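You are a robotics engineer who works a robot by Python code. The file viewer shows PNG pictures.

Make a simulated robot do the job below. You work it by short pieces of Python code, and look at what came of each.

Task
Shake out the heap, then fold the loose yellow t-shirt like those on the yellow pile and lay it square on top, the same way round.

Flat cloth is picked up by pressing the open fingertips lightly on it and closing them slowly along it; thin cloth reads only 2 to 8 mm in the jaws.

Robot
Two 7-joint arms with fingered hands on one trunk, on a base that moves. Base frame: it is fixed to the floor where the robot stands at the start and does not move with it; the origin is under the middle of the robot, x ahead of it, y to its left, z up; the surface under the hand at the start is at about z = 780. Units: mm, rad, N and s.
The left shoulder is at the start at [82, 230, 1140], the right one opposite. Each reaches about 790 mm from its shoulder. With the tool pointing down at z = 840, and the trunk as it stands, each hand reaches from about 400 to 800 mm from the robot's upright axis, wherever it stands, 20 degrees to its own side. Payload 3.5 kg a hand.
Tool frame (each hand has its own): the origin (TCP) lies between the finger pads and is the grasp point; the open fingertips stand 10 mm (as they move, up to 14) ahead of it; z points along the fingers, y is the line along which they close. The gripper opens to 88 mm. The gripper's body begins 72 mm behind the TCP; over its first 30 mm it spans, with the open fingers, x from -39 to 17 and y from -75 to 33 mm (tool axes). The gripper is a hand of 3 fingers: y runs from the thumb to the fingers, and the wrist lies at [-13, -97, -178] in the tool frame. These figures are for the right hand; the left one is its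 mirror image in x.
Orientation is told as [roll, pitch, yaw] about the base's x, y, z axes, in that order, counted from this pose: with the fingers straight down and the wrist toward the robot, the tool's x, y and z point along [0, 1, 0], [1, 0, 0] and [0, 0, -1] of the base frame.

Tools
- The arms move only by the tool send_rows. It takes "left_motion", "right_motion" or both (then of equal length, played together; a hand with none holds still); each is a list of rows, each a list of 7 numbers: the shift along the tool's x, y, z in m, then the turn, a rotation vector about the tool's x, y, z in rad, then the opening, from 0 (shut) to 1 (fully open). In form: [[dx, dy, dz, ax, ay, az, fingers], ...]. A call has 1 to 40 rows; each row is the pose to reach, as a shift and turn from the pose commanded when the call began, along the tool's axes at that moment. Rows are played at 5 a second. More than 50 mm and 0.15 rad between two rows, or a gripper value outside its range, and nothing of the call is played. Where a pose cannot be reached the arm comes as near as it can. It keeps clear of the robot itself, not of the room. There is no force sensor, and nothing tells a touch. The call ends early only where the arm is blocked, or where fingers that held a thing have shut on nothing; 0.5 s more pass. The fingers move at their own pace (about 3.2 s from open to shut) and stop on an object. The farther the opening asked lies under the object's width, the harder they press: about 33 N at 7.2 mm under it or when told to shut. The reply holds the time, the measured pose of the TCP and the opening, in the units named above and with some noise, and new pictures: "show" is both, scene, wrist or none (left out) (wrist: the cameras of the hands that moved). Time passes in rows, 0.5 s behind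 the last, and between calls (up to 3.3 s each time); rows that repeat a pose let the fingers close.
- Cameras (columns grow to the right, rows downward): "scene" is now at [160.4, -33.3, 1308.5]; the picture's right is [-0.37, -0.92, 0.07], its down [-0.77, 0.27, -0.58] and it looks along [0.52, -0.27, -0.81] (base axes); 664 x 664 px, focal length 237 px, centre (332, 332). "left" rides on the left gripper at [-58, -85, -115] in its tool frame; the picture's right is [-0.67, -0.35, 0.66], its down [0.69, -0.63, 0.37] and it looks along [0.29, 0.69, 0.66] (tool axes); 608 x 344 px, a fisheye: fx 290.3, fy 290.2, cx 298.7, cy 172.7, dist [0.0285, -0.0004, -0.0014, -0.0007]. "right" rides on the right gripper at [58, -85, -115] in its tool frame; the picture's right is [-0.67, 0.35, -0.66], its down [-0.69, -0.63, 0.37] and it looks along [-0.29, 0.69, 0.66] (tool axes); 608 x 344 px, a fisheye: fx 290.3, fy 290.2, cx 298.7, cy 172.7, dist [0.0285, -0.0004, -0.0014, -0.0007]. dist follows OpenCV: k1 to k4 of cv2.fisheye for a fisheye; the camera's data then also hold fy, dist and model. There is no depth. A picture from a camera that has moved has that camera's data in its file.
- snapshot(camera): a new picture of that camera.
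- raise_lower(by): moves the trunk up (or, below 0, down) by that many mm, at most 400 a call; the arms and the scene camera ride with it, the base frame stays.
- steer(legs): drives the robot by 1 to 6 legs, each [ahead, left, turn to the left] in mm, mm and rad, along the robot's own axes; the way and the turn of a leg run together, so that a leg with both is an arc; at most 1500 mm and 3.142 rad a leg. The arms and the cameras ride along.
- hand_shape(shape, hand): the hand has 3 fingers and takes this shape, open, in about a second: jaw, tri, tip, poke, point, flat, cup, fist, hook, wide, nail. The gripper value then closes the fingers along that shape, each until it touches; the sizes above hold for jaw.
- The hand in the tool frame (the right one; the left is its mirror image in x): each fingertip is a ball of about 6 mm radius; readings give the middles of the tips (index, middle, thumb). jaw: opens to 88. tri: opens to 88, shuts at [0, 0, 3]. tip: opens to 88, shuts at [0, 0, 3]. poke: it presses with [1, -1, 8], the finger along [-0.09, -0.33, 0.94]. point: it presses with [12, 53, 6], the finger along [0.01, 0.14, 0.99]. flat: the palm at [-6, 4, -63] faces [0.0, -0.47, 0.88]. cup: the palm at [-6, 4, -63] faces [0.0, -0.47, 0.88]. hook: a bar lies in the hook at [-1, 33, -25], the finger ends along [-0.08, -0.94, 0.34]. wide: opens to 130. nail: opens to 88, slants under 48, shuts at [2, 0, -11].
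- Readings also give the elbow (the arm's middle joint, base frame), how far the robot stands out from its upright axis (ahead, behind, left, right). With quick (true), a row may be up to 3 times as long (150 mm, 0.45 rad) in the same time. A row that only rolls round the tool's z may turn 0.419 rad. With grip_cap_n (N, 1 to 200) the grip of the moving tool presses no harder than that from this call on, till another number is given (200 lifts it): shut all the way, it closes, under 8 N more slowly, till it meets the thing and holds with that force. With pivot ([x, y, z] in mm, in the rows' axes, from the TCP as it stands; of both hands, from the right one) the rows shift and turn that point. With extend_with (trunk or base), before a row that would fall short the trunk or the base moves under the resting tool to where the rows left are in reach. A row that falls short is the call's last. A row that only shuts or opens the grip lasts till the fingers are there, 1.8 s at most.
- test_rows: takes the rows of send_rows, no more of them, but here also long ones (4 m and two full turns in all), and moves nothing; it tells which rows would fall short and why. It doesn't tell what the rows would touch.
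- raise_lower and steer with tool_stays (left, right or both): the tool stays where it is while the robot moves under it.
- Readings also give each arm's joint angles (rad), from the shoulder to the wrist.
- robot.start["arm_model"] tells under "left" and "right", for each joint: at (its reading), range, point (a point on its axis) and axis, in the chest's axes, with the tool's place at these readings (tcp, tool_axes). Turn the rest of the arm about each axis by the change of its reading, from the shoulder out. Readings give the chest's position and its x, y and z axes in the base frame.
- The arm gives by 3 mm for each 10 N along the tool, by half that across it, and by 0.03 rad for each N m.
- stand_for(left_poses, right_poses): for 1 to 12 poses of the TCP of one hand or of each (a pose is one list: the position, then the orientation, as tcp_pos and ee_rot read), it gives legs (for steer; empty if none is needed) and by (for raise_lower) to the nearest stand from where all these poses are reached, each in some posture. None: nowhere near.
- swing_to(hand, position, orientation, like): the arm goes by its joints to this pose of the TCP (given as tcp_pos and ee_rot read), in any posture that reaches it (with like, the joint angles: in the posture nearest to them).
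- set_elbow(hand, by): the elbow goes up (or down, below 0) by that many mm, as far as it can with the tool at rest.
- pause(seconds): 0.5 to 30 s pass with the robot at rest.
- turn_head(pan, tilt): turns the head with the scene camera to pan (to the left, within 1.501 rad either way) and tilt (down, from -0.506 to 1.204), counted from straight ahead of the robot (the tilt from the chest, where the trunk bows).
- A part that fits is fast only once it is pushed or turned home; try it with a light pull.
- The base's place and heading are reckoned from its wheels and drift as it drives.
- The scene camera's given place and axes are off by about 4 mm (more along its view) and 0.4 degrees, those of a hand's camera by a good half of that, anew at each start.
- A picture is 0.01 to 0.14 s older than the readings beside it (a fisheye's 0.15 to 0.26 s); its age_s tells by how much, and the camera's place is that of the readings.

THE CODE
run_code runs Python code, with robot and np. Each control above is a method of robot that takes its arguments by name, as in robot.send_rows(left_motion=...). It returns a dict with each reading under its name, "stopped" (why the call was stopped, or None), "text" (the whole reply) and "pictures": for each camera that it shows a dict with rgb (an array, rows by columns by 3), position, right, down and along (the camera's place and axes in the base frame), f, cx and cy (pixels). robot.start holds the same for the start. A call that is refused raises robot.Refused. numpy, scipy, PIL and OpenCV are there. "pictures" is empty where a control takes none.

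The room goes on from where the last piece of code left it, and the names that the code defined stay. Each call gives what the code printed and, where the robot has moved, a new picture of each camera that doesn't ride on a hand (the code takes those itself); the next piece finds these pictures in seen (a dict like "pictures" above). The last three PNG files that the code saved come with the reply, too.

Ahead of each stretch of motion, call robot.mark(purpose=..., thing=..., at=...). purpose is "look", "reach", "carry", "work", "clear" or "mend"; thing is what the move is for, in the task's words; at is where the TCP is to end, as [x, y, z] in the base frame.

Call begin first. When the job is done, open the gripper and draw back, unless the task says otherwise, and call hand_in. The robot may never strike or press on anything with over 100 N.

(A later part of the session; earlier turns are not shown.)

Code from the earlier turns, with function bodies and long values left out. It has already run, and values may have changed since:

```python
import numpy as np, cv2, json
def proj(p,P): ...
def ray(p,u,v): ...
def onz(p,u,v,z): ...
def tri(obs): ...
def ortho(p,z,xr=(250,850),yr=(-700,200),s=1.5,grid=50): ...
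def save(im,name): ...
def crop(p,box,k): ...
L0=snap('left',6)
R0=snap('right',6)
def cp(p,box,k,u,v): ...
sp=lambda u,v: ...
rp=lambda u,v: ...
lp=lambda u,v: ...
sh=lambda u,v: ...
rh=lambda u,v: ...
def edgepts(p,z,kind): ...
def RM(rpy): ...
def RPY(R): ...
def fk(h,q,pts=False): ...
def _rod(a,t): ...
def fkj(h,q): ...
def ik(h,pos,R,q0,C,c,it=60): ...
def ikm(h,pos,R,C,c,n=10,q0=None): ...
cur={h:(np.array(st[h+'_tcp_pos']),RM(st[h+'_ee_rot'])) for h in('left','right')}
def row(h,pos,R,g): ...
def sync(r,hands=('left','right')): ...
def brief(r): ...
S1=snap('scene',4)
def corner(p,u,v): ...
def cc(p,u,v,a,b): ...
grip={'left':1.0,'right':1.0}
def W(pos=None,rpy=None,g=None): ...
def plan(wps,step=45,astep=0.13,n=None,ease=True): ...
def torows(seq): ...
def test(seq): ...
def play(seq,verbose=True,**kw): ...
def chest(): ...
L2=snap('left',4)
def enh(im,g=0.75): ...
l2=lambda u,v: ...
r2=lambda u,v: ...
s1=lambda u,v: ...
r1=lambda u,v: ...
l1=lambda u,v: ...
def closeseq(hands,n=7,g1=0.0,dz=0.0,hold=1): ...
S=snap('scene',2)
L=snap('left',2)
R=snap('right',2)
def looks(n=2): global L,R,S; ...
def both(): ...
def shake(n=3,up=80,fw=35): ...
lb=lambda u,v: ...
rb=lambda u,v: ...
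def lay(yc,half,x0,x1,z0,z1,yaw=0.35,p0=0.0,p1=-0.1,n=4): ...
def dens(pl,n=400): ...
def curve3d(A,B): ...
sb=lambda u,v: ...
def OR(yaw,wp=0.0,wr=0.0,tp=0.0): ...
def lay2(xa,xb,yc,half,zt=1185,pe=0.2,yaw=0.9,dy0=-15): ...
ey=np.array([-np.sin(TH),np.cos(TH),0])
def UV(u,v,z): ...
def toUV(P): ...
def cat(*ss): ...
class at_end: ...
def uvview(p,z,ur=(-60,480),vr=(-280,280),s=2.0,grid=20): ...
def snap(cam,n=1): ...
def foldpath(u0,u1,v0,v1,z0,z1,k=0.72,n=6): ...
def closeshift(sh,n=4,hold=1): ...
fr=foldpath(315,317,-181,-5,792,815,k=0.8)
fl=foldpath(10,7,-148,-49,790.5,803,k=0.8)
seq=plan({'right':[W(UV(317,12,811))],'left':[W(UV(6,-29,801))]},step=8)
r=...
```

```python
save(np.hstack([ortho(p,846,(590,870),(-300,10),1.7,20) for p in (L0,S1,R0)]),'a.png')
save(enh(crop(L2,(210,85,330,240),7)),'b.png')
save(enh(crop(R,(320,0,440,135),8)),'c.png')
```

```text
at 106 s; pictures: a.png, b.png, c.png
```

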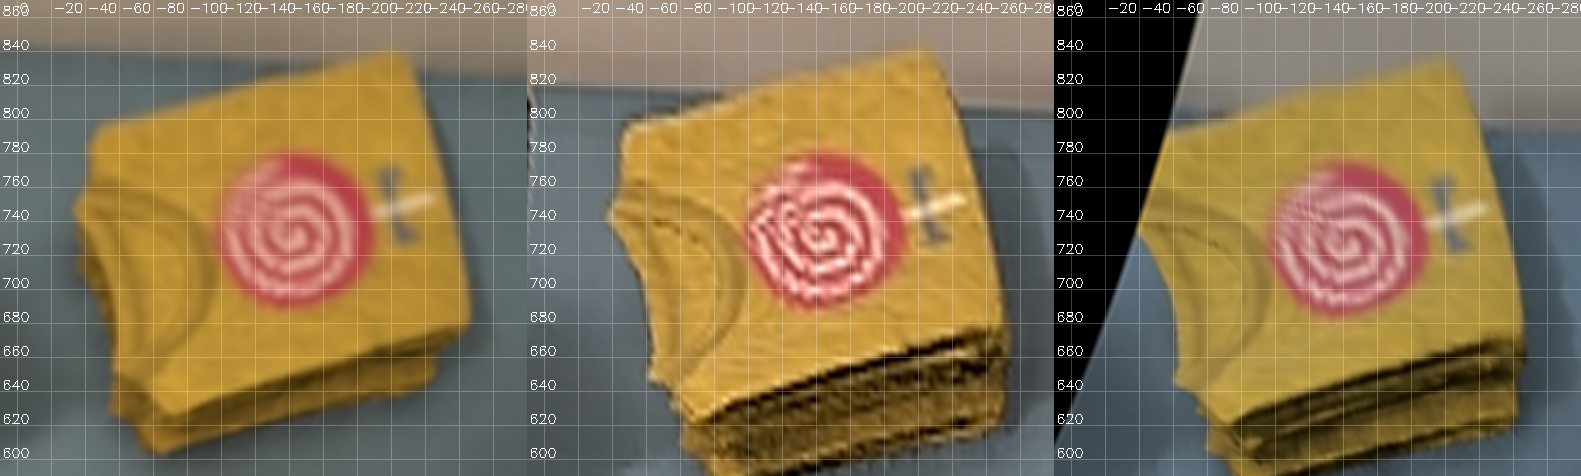

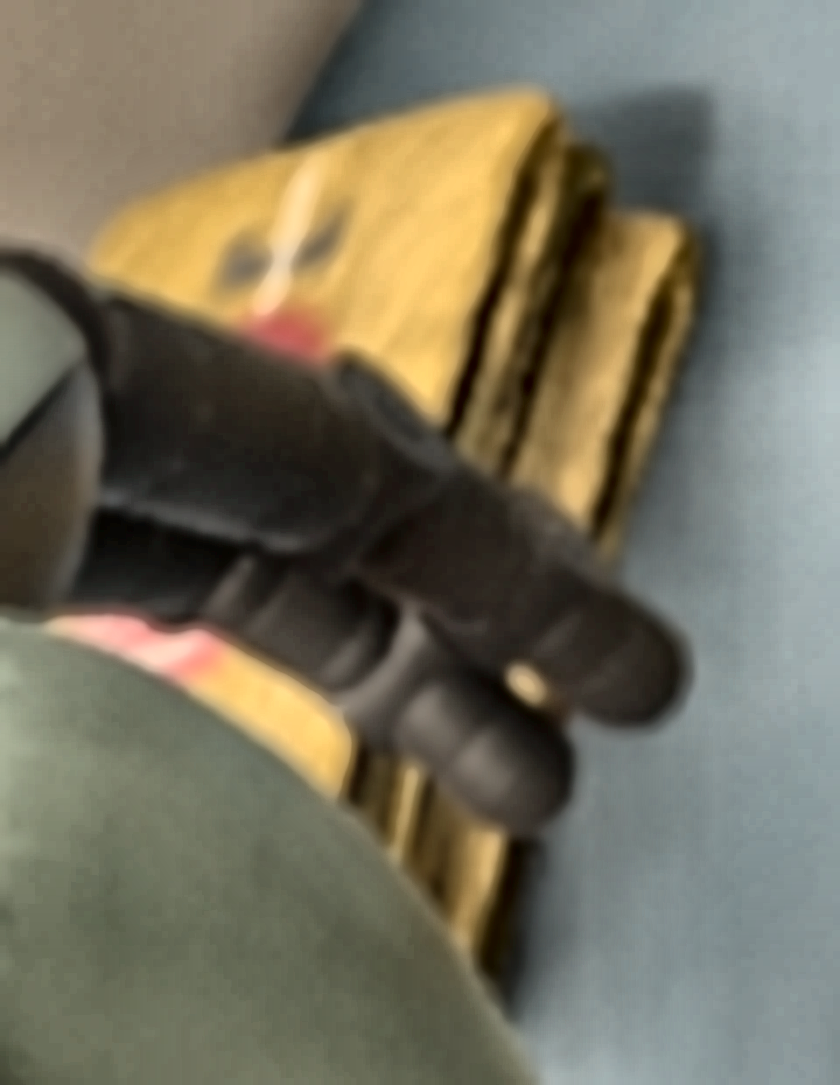

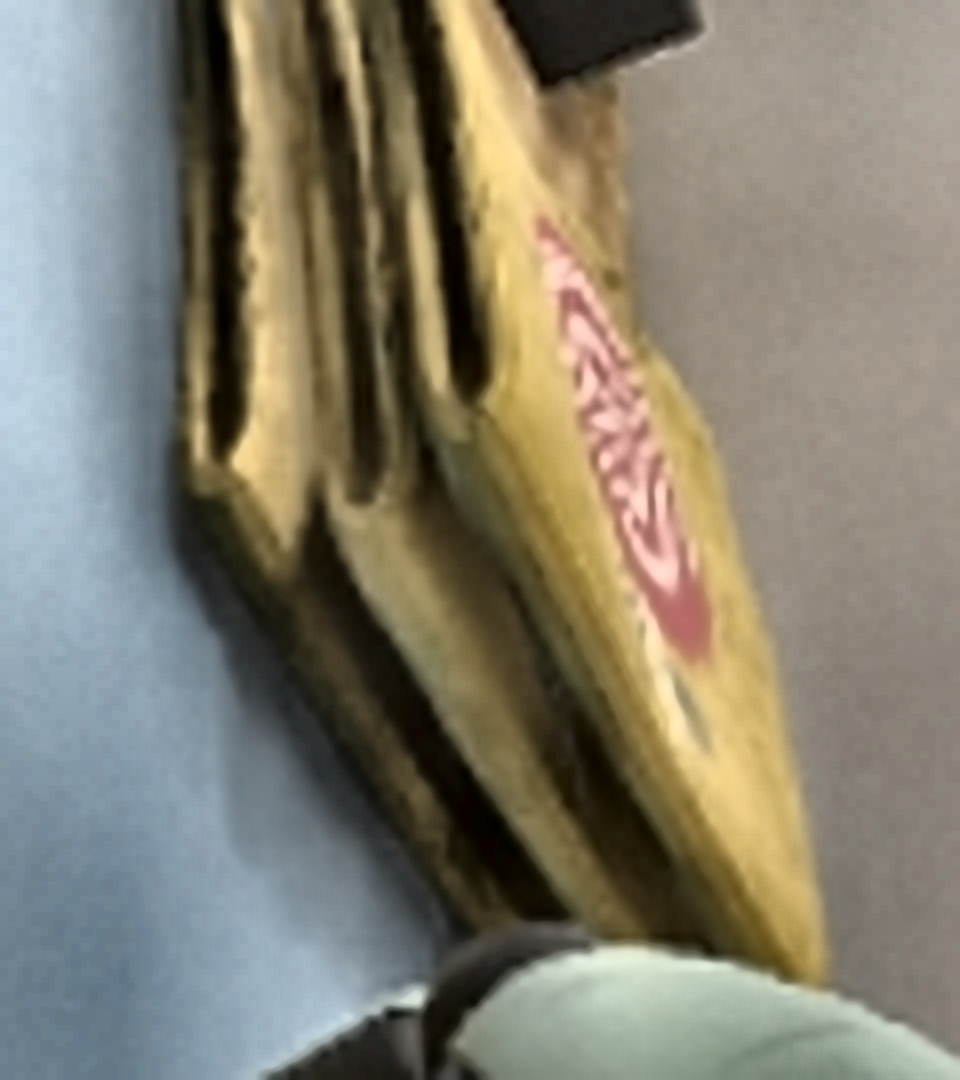

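```python
op={'left':[(cur['left'][0]+ey*d+[0,0,dz],cur['left'][1],g) for d,dz,g in ((1,0,0.1),(4,1,0.2),(8,2,0.3),(11,4,0.3))],
    'right':[(cur['right'][0]+ey*d+[0,0,dz],cur['right'][1],g) for d,dz,g in ((0,0,0.1),(1,1,0.2),(2,3,0.3),(3,8,0.3))]}
with at_end(op):
    mv=plan({'left':[W(UV(15,-12,850)),W(UV(140,70,885),OR(-0.9,0,-0.05),0.35),W(UV(300,85,870),OR(-0.4,0,-0.1)),W(UV(372,74,840),OR(-0.25,0,-0.1))],
             'right':[W(UV(317,12,860)),W(UV(335,-45,885),OR(0.9,-0.1,0.05),0.35),W(UV(360,-65,870),OR(0.4,0,0.1)),W(UV(380,-58,840),OR(0.25,0,0.1))]},step=40)
seq=cat(op,mv); ok=test(seq)
with at_end(seq):
    dn=plan({'left':[W(UV(383,72,792),OR(-0.25,0.05,-0.1))],'right':[W(UV(388,-58,792),OR(0.25,0.05,0.1))]},step=25)
test(cat(seq,dn))
```

```text
TEST 17 rows: every row is in reach
left fingertips at the last pose, as now bent (base frame): [[705.0, -470.0, 837.0], [704.0, -454.0, 839.0], [700.0, -463.0, 841.0]]
right fingertips at the last pose, as now bent (base frame): [[699.0, -587.0, 838.0], [699.0, -599.0, 837.0], [693.0, -593.0, 841.0]]
TEST 19 rows: every row is in reach
left fingertips at the last pose, as now bent (base frame): [[715.0, -473.0, 789.0], [715.0, -457.0, 791.0], [710.0, -467.0, 793.0]]
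right fingertips at the last pose, as now bent (base frame): [[707.0, -588.0, 789.0], [707.0, -600.0, 789.0], [701.0, -594.0, 793.0]]
at 106 s; pictures: scene
```

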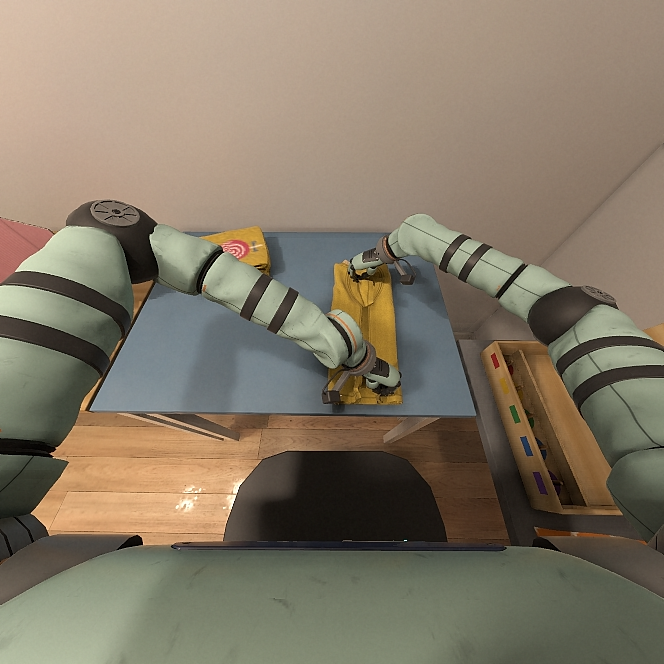

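```python
robot.mark(purpose='reach',thing='the t-shirt (shoulder corners)',at=[float(x) for x in UV(380,-58,840)])
r=play(seq)
looks(3); save(both(),'a.png'); save(uvview(S,792,vr=(-140,140)),'b.png')
save(np.hstack([uvview(L,790,(280,450),(-70,110),4),uvview(R,790,(280,450),(-100,80),4)]),'c.png')
```

```text
t 110.5 stopped None
left [700.7, -462.1, 840.1] [-0.101, -0.026, -0.363] gap 30.7 elbow [414.0, -207.0, 1101.0] q [ 1.68  0.4  -1.64  0.9   1.57 -0.75  0.98]
right [693.3, -593.5, 839.1] [0.096, -0.024, 0.134] gap 30.7 elbow [351.0, -786.0, 1058.0] q [ 1.36  0.77 -1.18  1.21  1.32 -0.97  0.96]
left err [ 0.43 -0.68  0.1 ]
right err [-0.04 -0.02 -0.9 ]
at 111 s; pictures: scene, a.png, b.png, c.png
```

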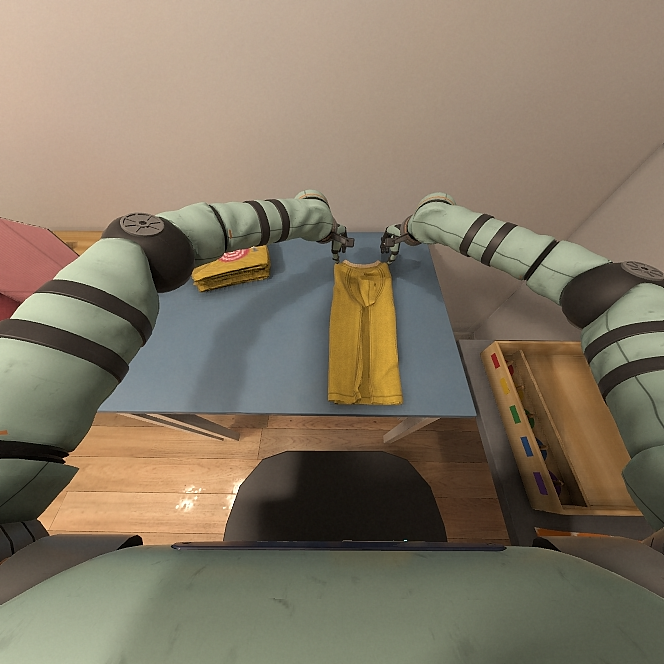

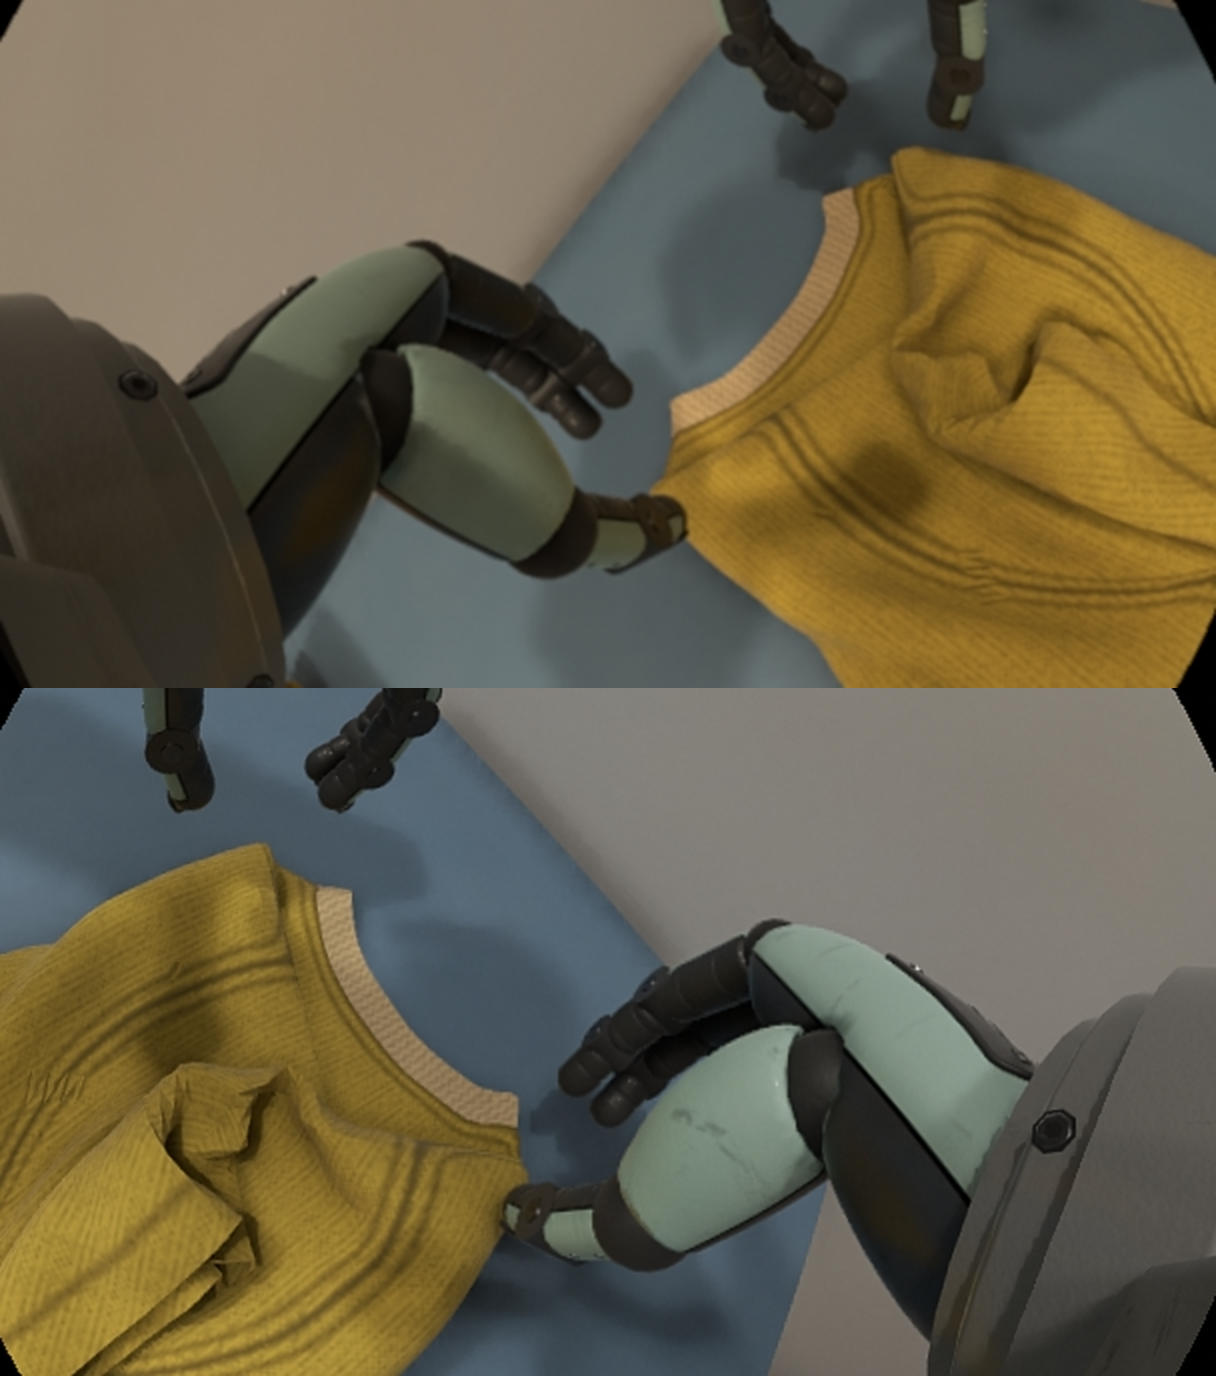

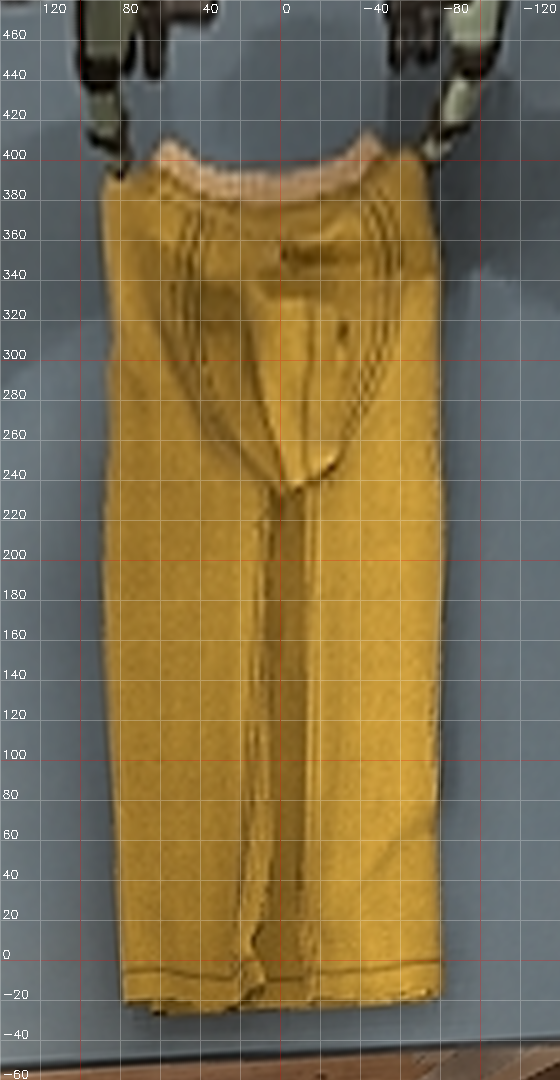

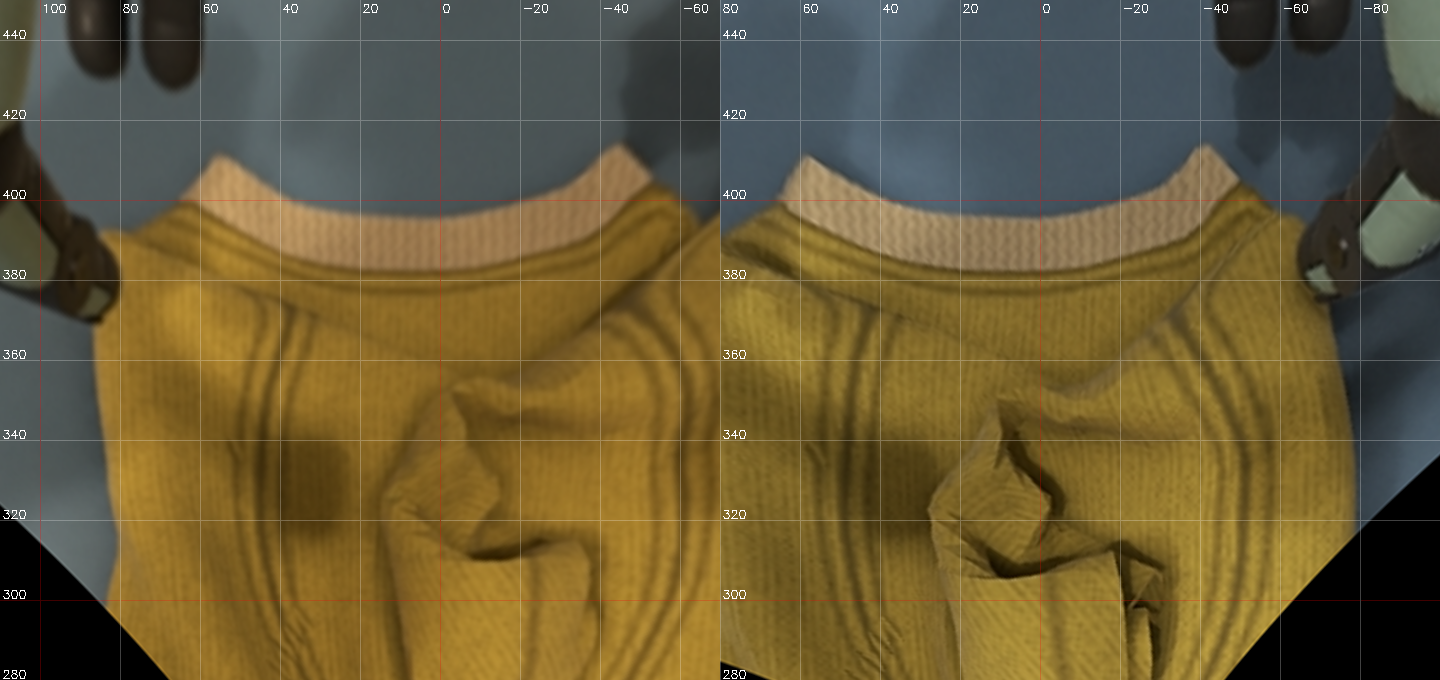

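```python
robot.mark(purpose='reach',thing='the t-shirt (shoulder corners)',at=[float(x) for x in UV(388,-57,792)])
seq=plan({'left':[W(UV(383,72,815),OR(-0.17,0.05,-0.13),0.35),W(UV(384,72,791.7))],'right':[W(UV(387,-57,815),OR(0.17,0.05,0.13),0.35),W(UV(388,-57,792))]},step=15)
if test(seq): r=play(seq); print(r['left_fingertips'],r['right_fingertips'])
looks(1); save(both(),'a.png')
```

```text
TEST 4 rows: every row is in reach
left fingertips at the last pose, as now bent (base frame): [[731.0, -476.0, 789.0], [735.0, -463.0, 787.0], [691.0, -459.0, 790.0]]
right fingertips at the last pose, as now bent (base frame): [[722.0, -587.0, 789.0], [723.0, -601.0, 787.0], [679.0, -595.0, 789.0]]
t 111.8 stopped None
left [712.8, -465.5, 792.2] [-0.14, 0.03, -0.288] gap 31.0 elbow [397.0, -259.0, 1054.0] q [ 1.57  0.18 -1.53  0.47  1.71 -0.76  0.71]
right [701.3, -593.8, 793.1] [0.134, 0.031, 0.063] gap 31.0 elbow [357.0, -760.0, 1035.0] q [ 1.32  0.65 -1.18  1.01  1.34 -0.92  0.91]
left err [ 0.83 -0.74  0.5 ]
right err [-0.1  -0.41  1.1 ]
[[-4.6, 20.5, 2.7], [9.2, 21.0, 3.3], [0.2, -22.3, 2.1]] [[4.9, 20.7, 3.0], [-8.4, 21.5, 3.3], [0.2, -20.8, 2.4]]
at 112 s; pictures: scene, a.png
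```

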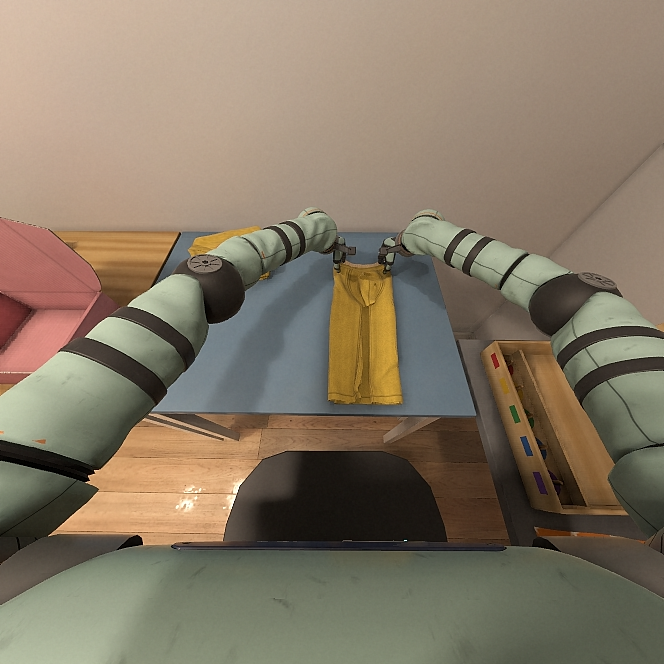

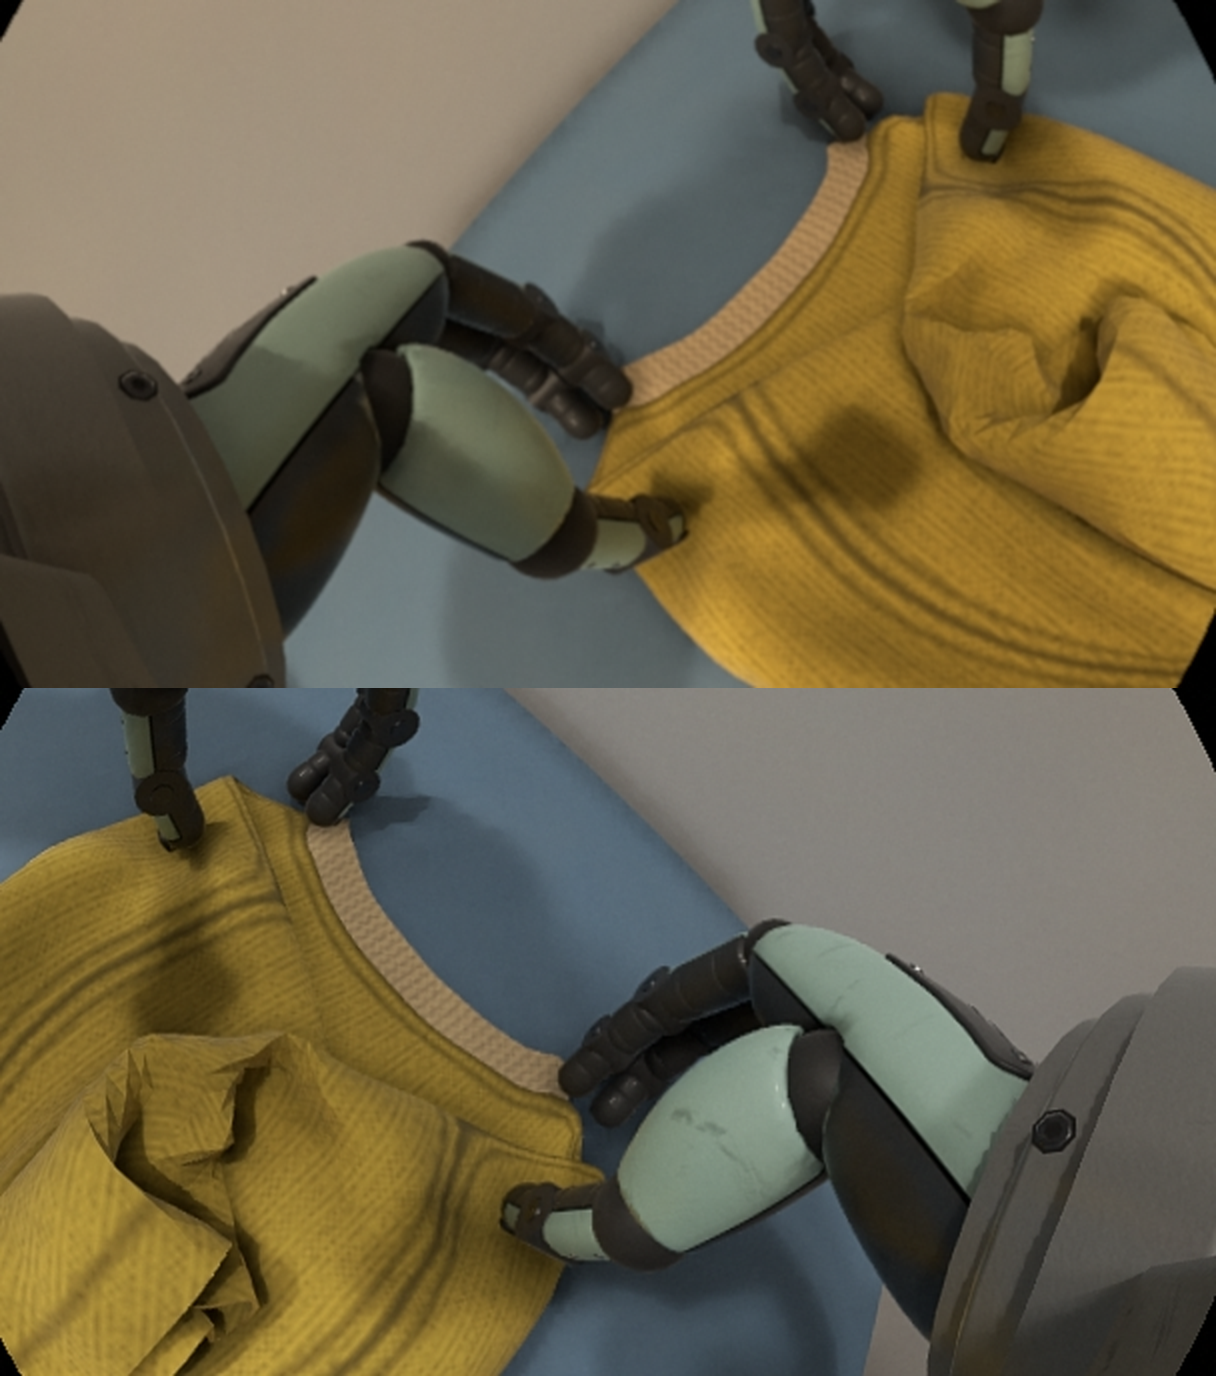

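```python
r=play(closeseq(['left','right'],n=5,hold=1)); print(r['left_fingertips'],r['right_fingertips'])
looks(1); b1=both()
if r['left_finger_gap']>1 and r['right_finger_gap']>1:
    robot.mark(purpose='work',thing='the t-shirt (fold it in half)',at=[float(x) for x in UV(245,-60,935)])
    seq=plan({'left':[W(UV(374,72,830)),W(UV(325,71,895),OR(-0.17,0.05,-0.13)),W(UV(250,70,935))],'right':[W(UV(378,-57,830)),W(UV(329,-58,895),OR(0.17,0.05,0.13)),W(UV(254,-59,935))]},step=26)
    if test(seq): r=play(seq)
looks(2); save(np.hstack([b1[:,450:1000],both()[:,300:1216]]),'a.png'); save(crop(S,(280,170,460,430),5),'b.png')
```

```text
t 114.5 stopped None
left [711.7, -464.9, 792.2] [-0.14, 0.028, -0.288] gap 1.6 elbow [399.0, -252.0, 1056.0] q [ 1.57  0.2  -1.55  0.53  1.68 -0.75  0.76]
right [701.6, -593.5, 792.1] [0.134, 0.031, 0.065] gap 1.5 elbow [357.0, -760.0, 1034.0] q [ 1.32  0.66 -1.18  1.02  1.33 -0.92  0.92]
left err [-0.27 -0.14  0.5 ]
right err [ 0.2  -0.11  0.1 ]
[[-5.5, 10.4, 3.7], [9.6, 0.6, -0.2], [-3.0, -0.5, -2.2]] [[4.7, 0.2, -0.2], [-10.4, 5.0, 1.5], [-2.1, 6.5, -3.5]]
TEST 8 rows: every row is in reach
left fingertips at the last pose, as now bent (base frame): [[586.0, -460.0, 932.0], [582.0, -443.0, 934.0], [578.0, -454.0, 937.0]]
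right fingertips at the last pose, as now bent (base frame): [[565.0, -576.0, 937.0], [569.0, -590.0, 934.0], [580.0, -582.0, 940.0]]
time_s: 117.2
left_tcp_pos: [576.4, -450.7, 935.8]
left_ee_rot: [-0.138, 0.028, -0.288]
left_finger_gap: 0.2
left_shape: jaw
left_fingertips: [[-5.5, 10.4, 3.7], [9.8, -0.2, -0.3], [-2.7, 1.7, -0.2]]
left_joint angles: [1.981, 0.731, -1.749, 1.691, 1.489, -0.979, 1.684]
left_elbow: [399.0, -136.0, 1215.0]
right_tcp_pos: [567.7, -580.3, 934.7]
right_ee_rot: [0.134, 0.028, 0.063]
right_finger_gap: 0.0
right_shape: jaw
right_fingertips: [[9.2, 3.6, -0.1], [-10.5, 3.3, 1.3], [0.0, 6.6, -0.1]]
right_joint angles: [1.447, 1.107, -1.168, 1.911, 1.445, -1.337, 1.543]
right_elbow: [310.0, -858.0, 1122.0]
left joints allow a turn about the tool's z of: [2.094, -1.745]
right joints allow a turn about the tool's z of: [1.745, -2.269]
trunk travel left (down, up): [-193.0, 262.0]
robot x, y, heading: [13.8, -411.4, -0.047]
stands out: [610.0, 260.0, 360.0, 490.0]
chest position: [43.5, -414.1, 1114.1]
chest axes: [[0.9817, -0.0496, -0.1841], [0.0506, 0.9987, 0.0007], [0.1838, -0.0099, 0.9829]]
head pan, tilt: [0.0, 0.848]
stopped in row 8 (right hand): the held thing left the tool; the commanded pose is now the measured one
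at 117 s; pictures: scene, a.png, b.png
```

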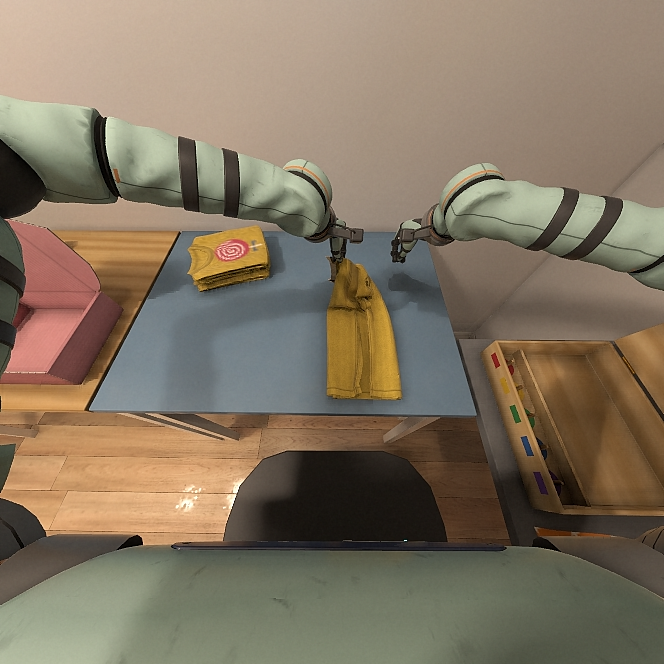

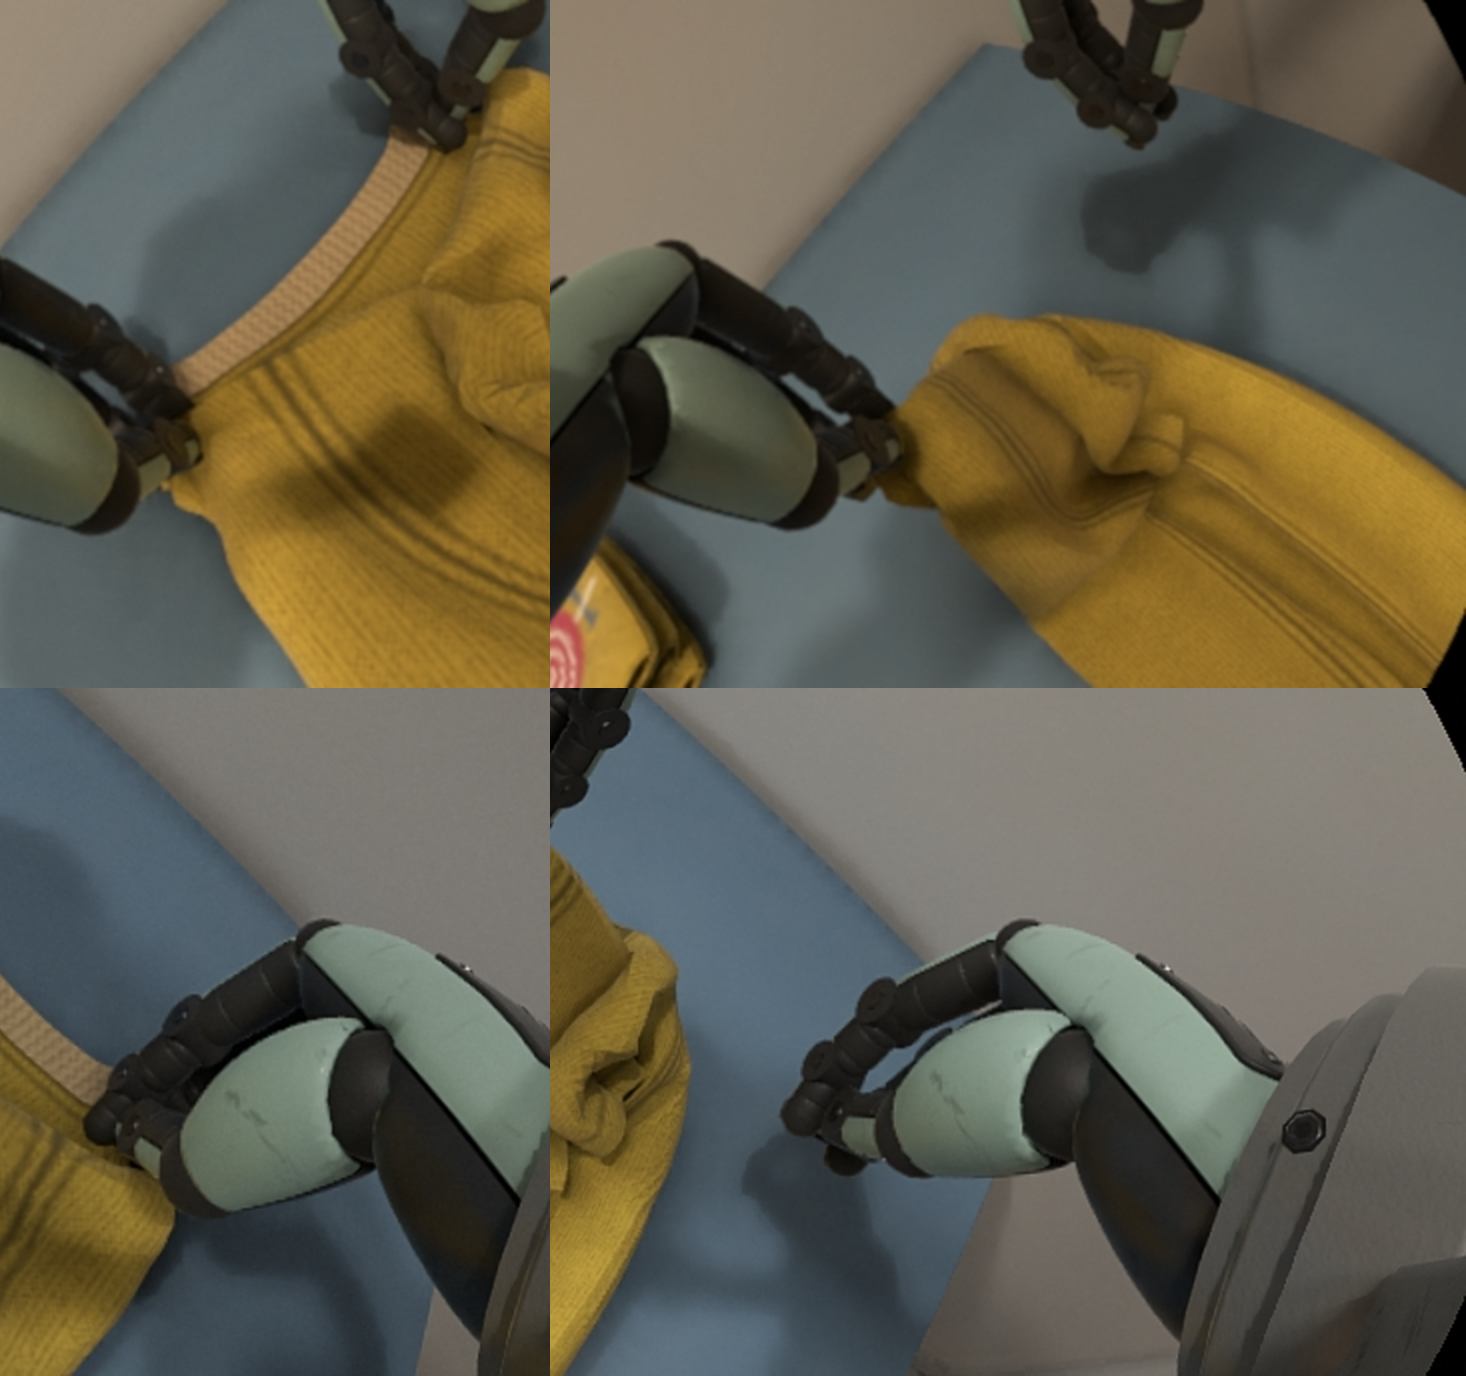

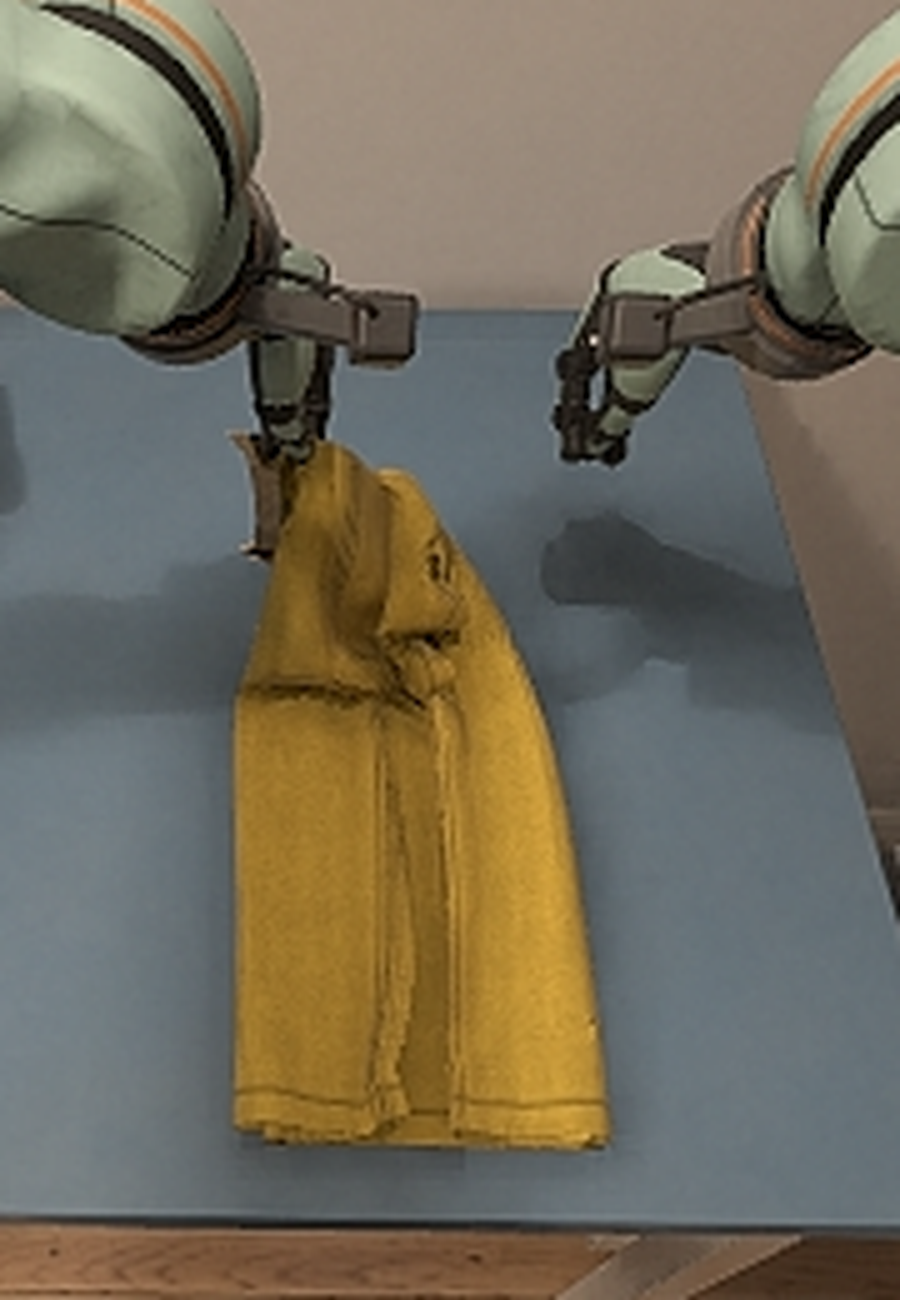

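```python
looks(4)
save(enh(crop(S,(315,235,405,335),12)),'a.png'); save(enh(crop(L,(280,120,600,344),4)),'b.png'); save(enh(crop(R,(0,0,300,344),3.5)),'c.png')
print(cur['left'][0],toUV(cur['left'][0]),grip)
```

```text
[ 576.4 -450.7  935.8] [247.71  70.68] {'left': 0.0, 'right': 0.0}
at 117 s; pictures: a.png, b.png, c.png
```

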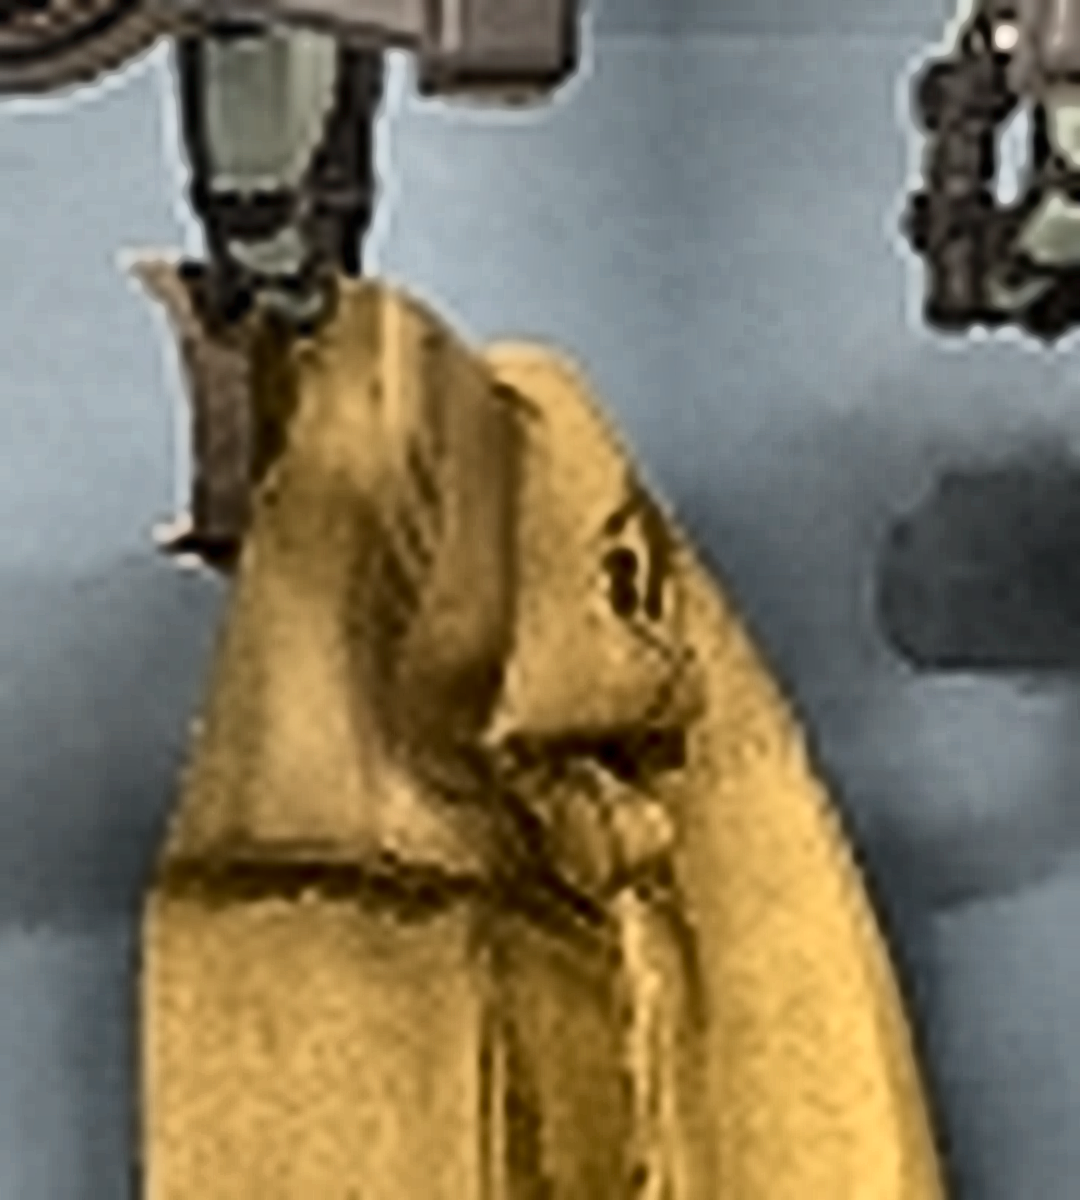

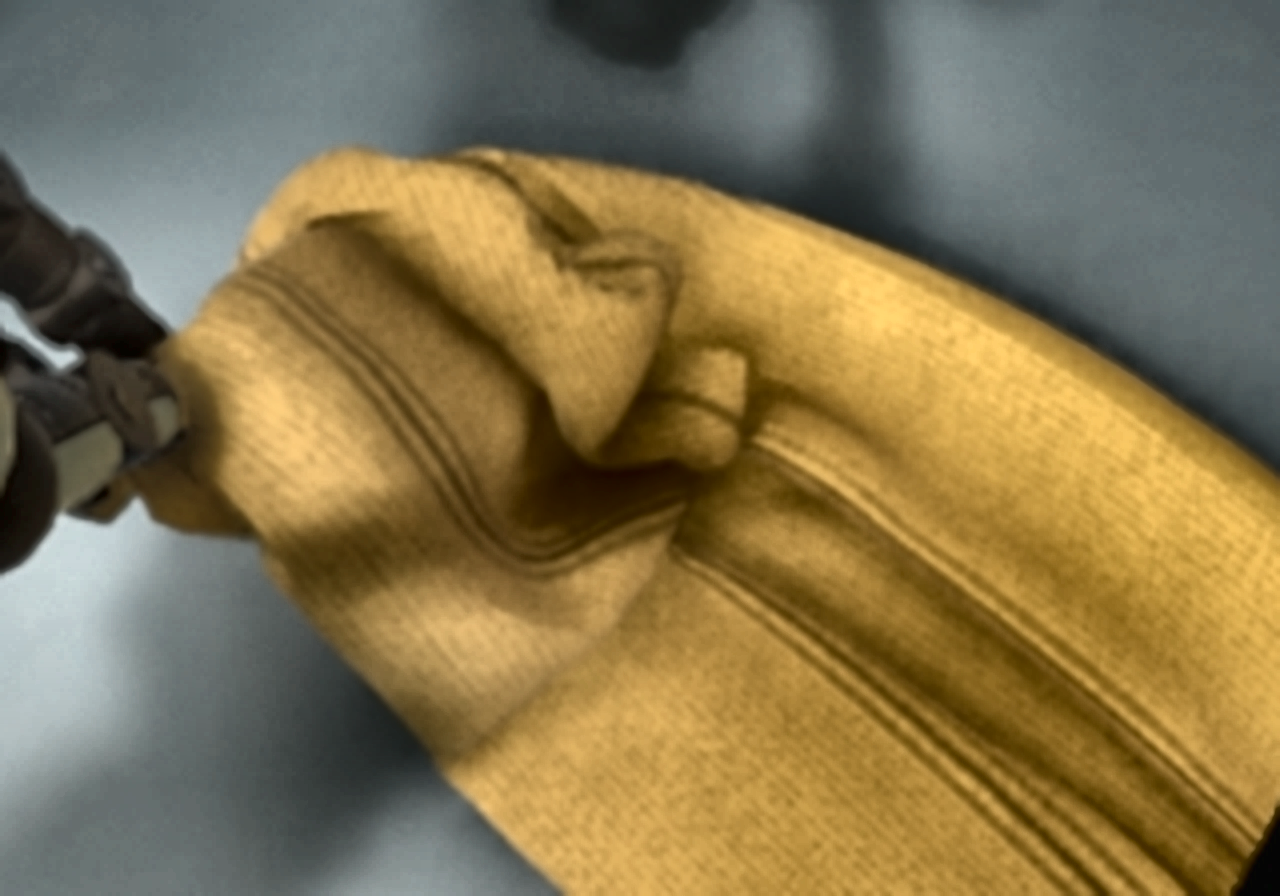

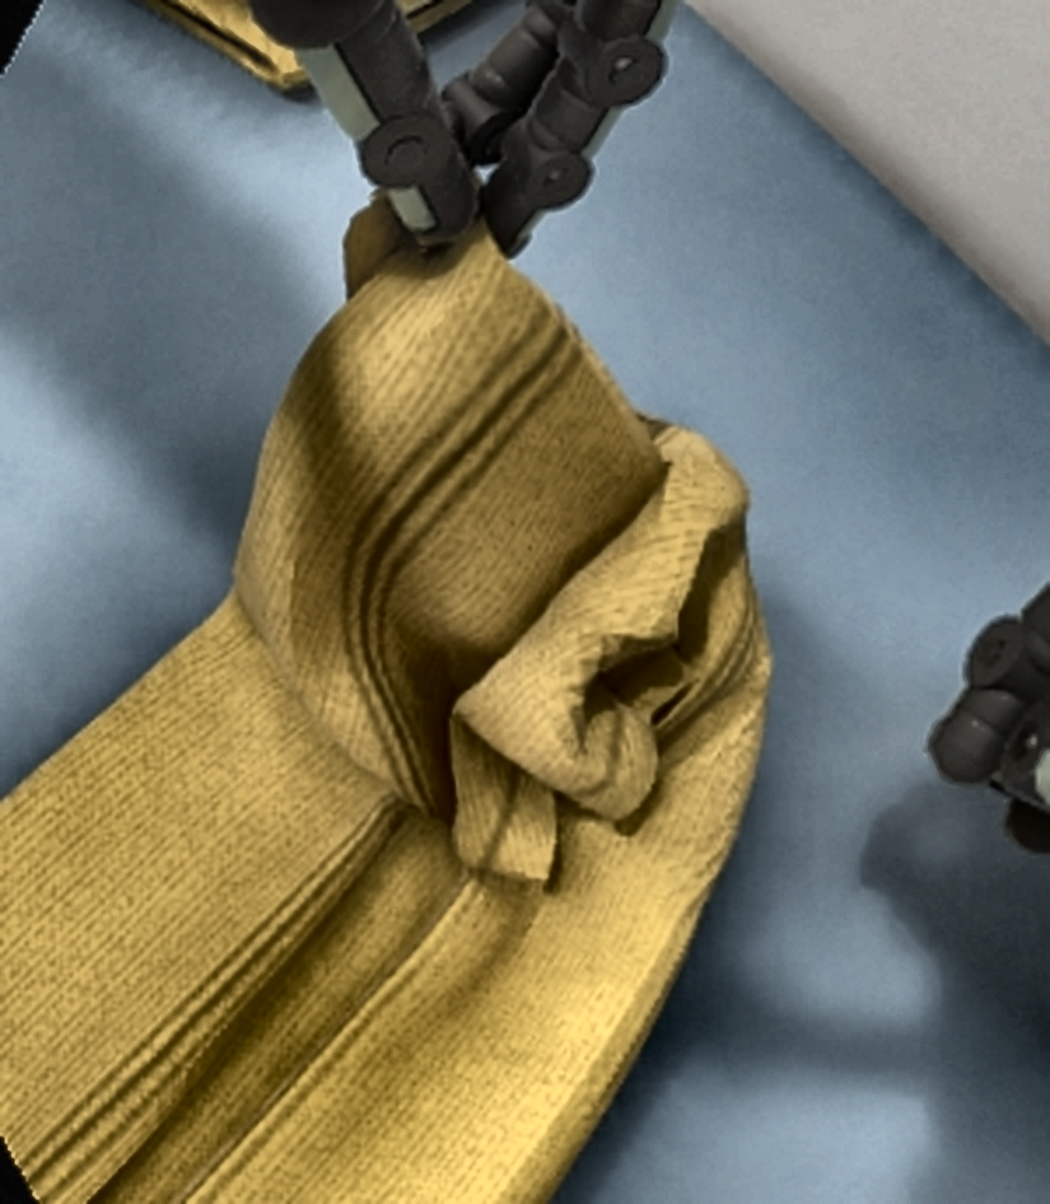

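```python
sb=lambda u,v:cp(S,(315,235),12,u,v); lb=lambda u,v:cp(L,(280,120),4,u,v); rb=lambda u,v:cp(R,(0,0),3.5,u,v)
def tuv(n,o):
    X,e=tri(o); print(n,toUV(X),round(X[2]),e)
tuv('neckA-L',[sb(165,545),lb(95,515)]); tuv('neckB-L',[sb(135,262),lb(95,515)])
tuv('neckA-R',[sb(165,545),rb(375,195)]); tuv('neckB-R',[sb(135,262),rb(375,195)])
tuv('bump',[sb(520,345),lb(340,150),rb(720,450)])
tuv('crease',[sb(150,885),lb(445,768),rb(232,595)])
tuv('slvtip',[sb(490,740),lb(595,462),rb(457,705)])
tuv('lump',[lb(170,528),rb(350,240)])
for n,(u,v) in dict(A=(165,545),B=(135,262)).items():
    print(n,[(z,toUV(onz(*sb(u,v),z))) for z in (790,820,850,880,910)])
save(crop(S,(315,245,365,295),20),'a.png'); save(crop(L,(280,200,360,270),14),'b.png'); save(crop(R,(80,35,230,160),8),'c.png')
```

```text
neckA-L [308.73 107.07] 817 [array([-2.5, -3.3]), array([11.4,  0.4])]
neckB-L [248.99  91.15] 934 [array([3.8, 3.1]), array([-18.7,   4. ])]
neckA-R [244.07  98.37] 897 [array([-1.8, -7.1]), array([-12. ,  21.3])]
neckB-R [254.31  96.84] 926 [array([1.5, 4. ]), array([  5.6, -13.3])]
bump [285.14  21.33] 895 [array([ 1.8, -0.7]), array([-5.4,  3.1]), array([-3.,  3.])]
crease [212.45  94.63] 802 [array([0.8, 0.1]), array([0.1, 3.7]), array([ 2.3, -1.7])]
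slvtip [230.3   25.33] 835 [array([ 0.2, -0.1]), array([-1.1,  0.6]), array([-0.3,  0.9])]
lump [232.74  74.19] 933 [array([0.4, 0.4]), array([ 0.4, -0.4])]
A [(790, array([322.48, 101.38])), (820, array([294.45,  98.94])), (850, array([266.43,  96.51])), (880, array([238.4 ,  94.08])), (910, array([210.37,  91.64]))]
B [(790, array([419.6 , 116.08])), (820, array([385.86, 112.78])), (850, array([352.13, 109.48])), (880, array([318.4 , 106.19])), (910, array([284.66, 102.89]))]
at 117 s; pictures: a.png, b.png, c.png
```

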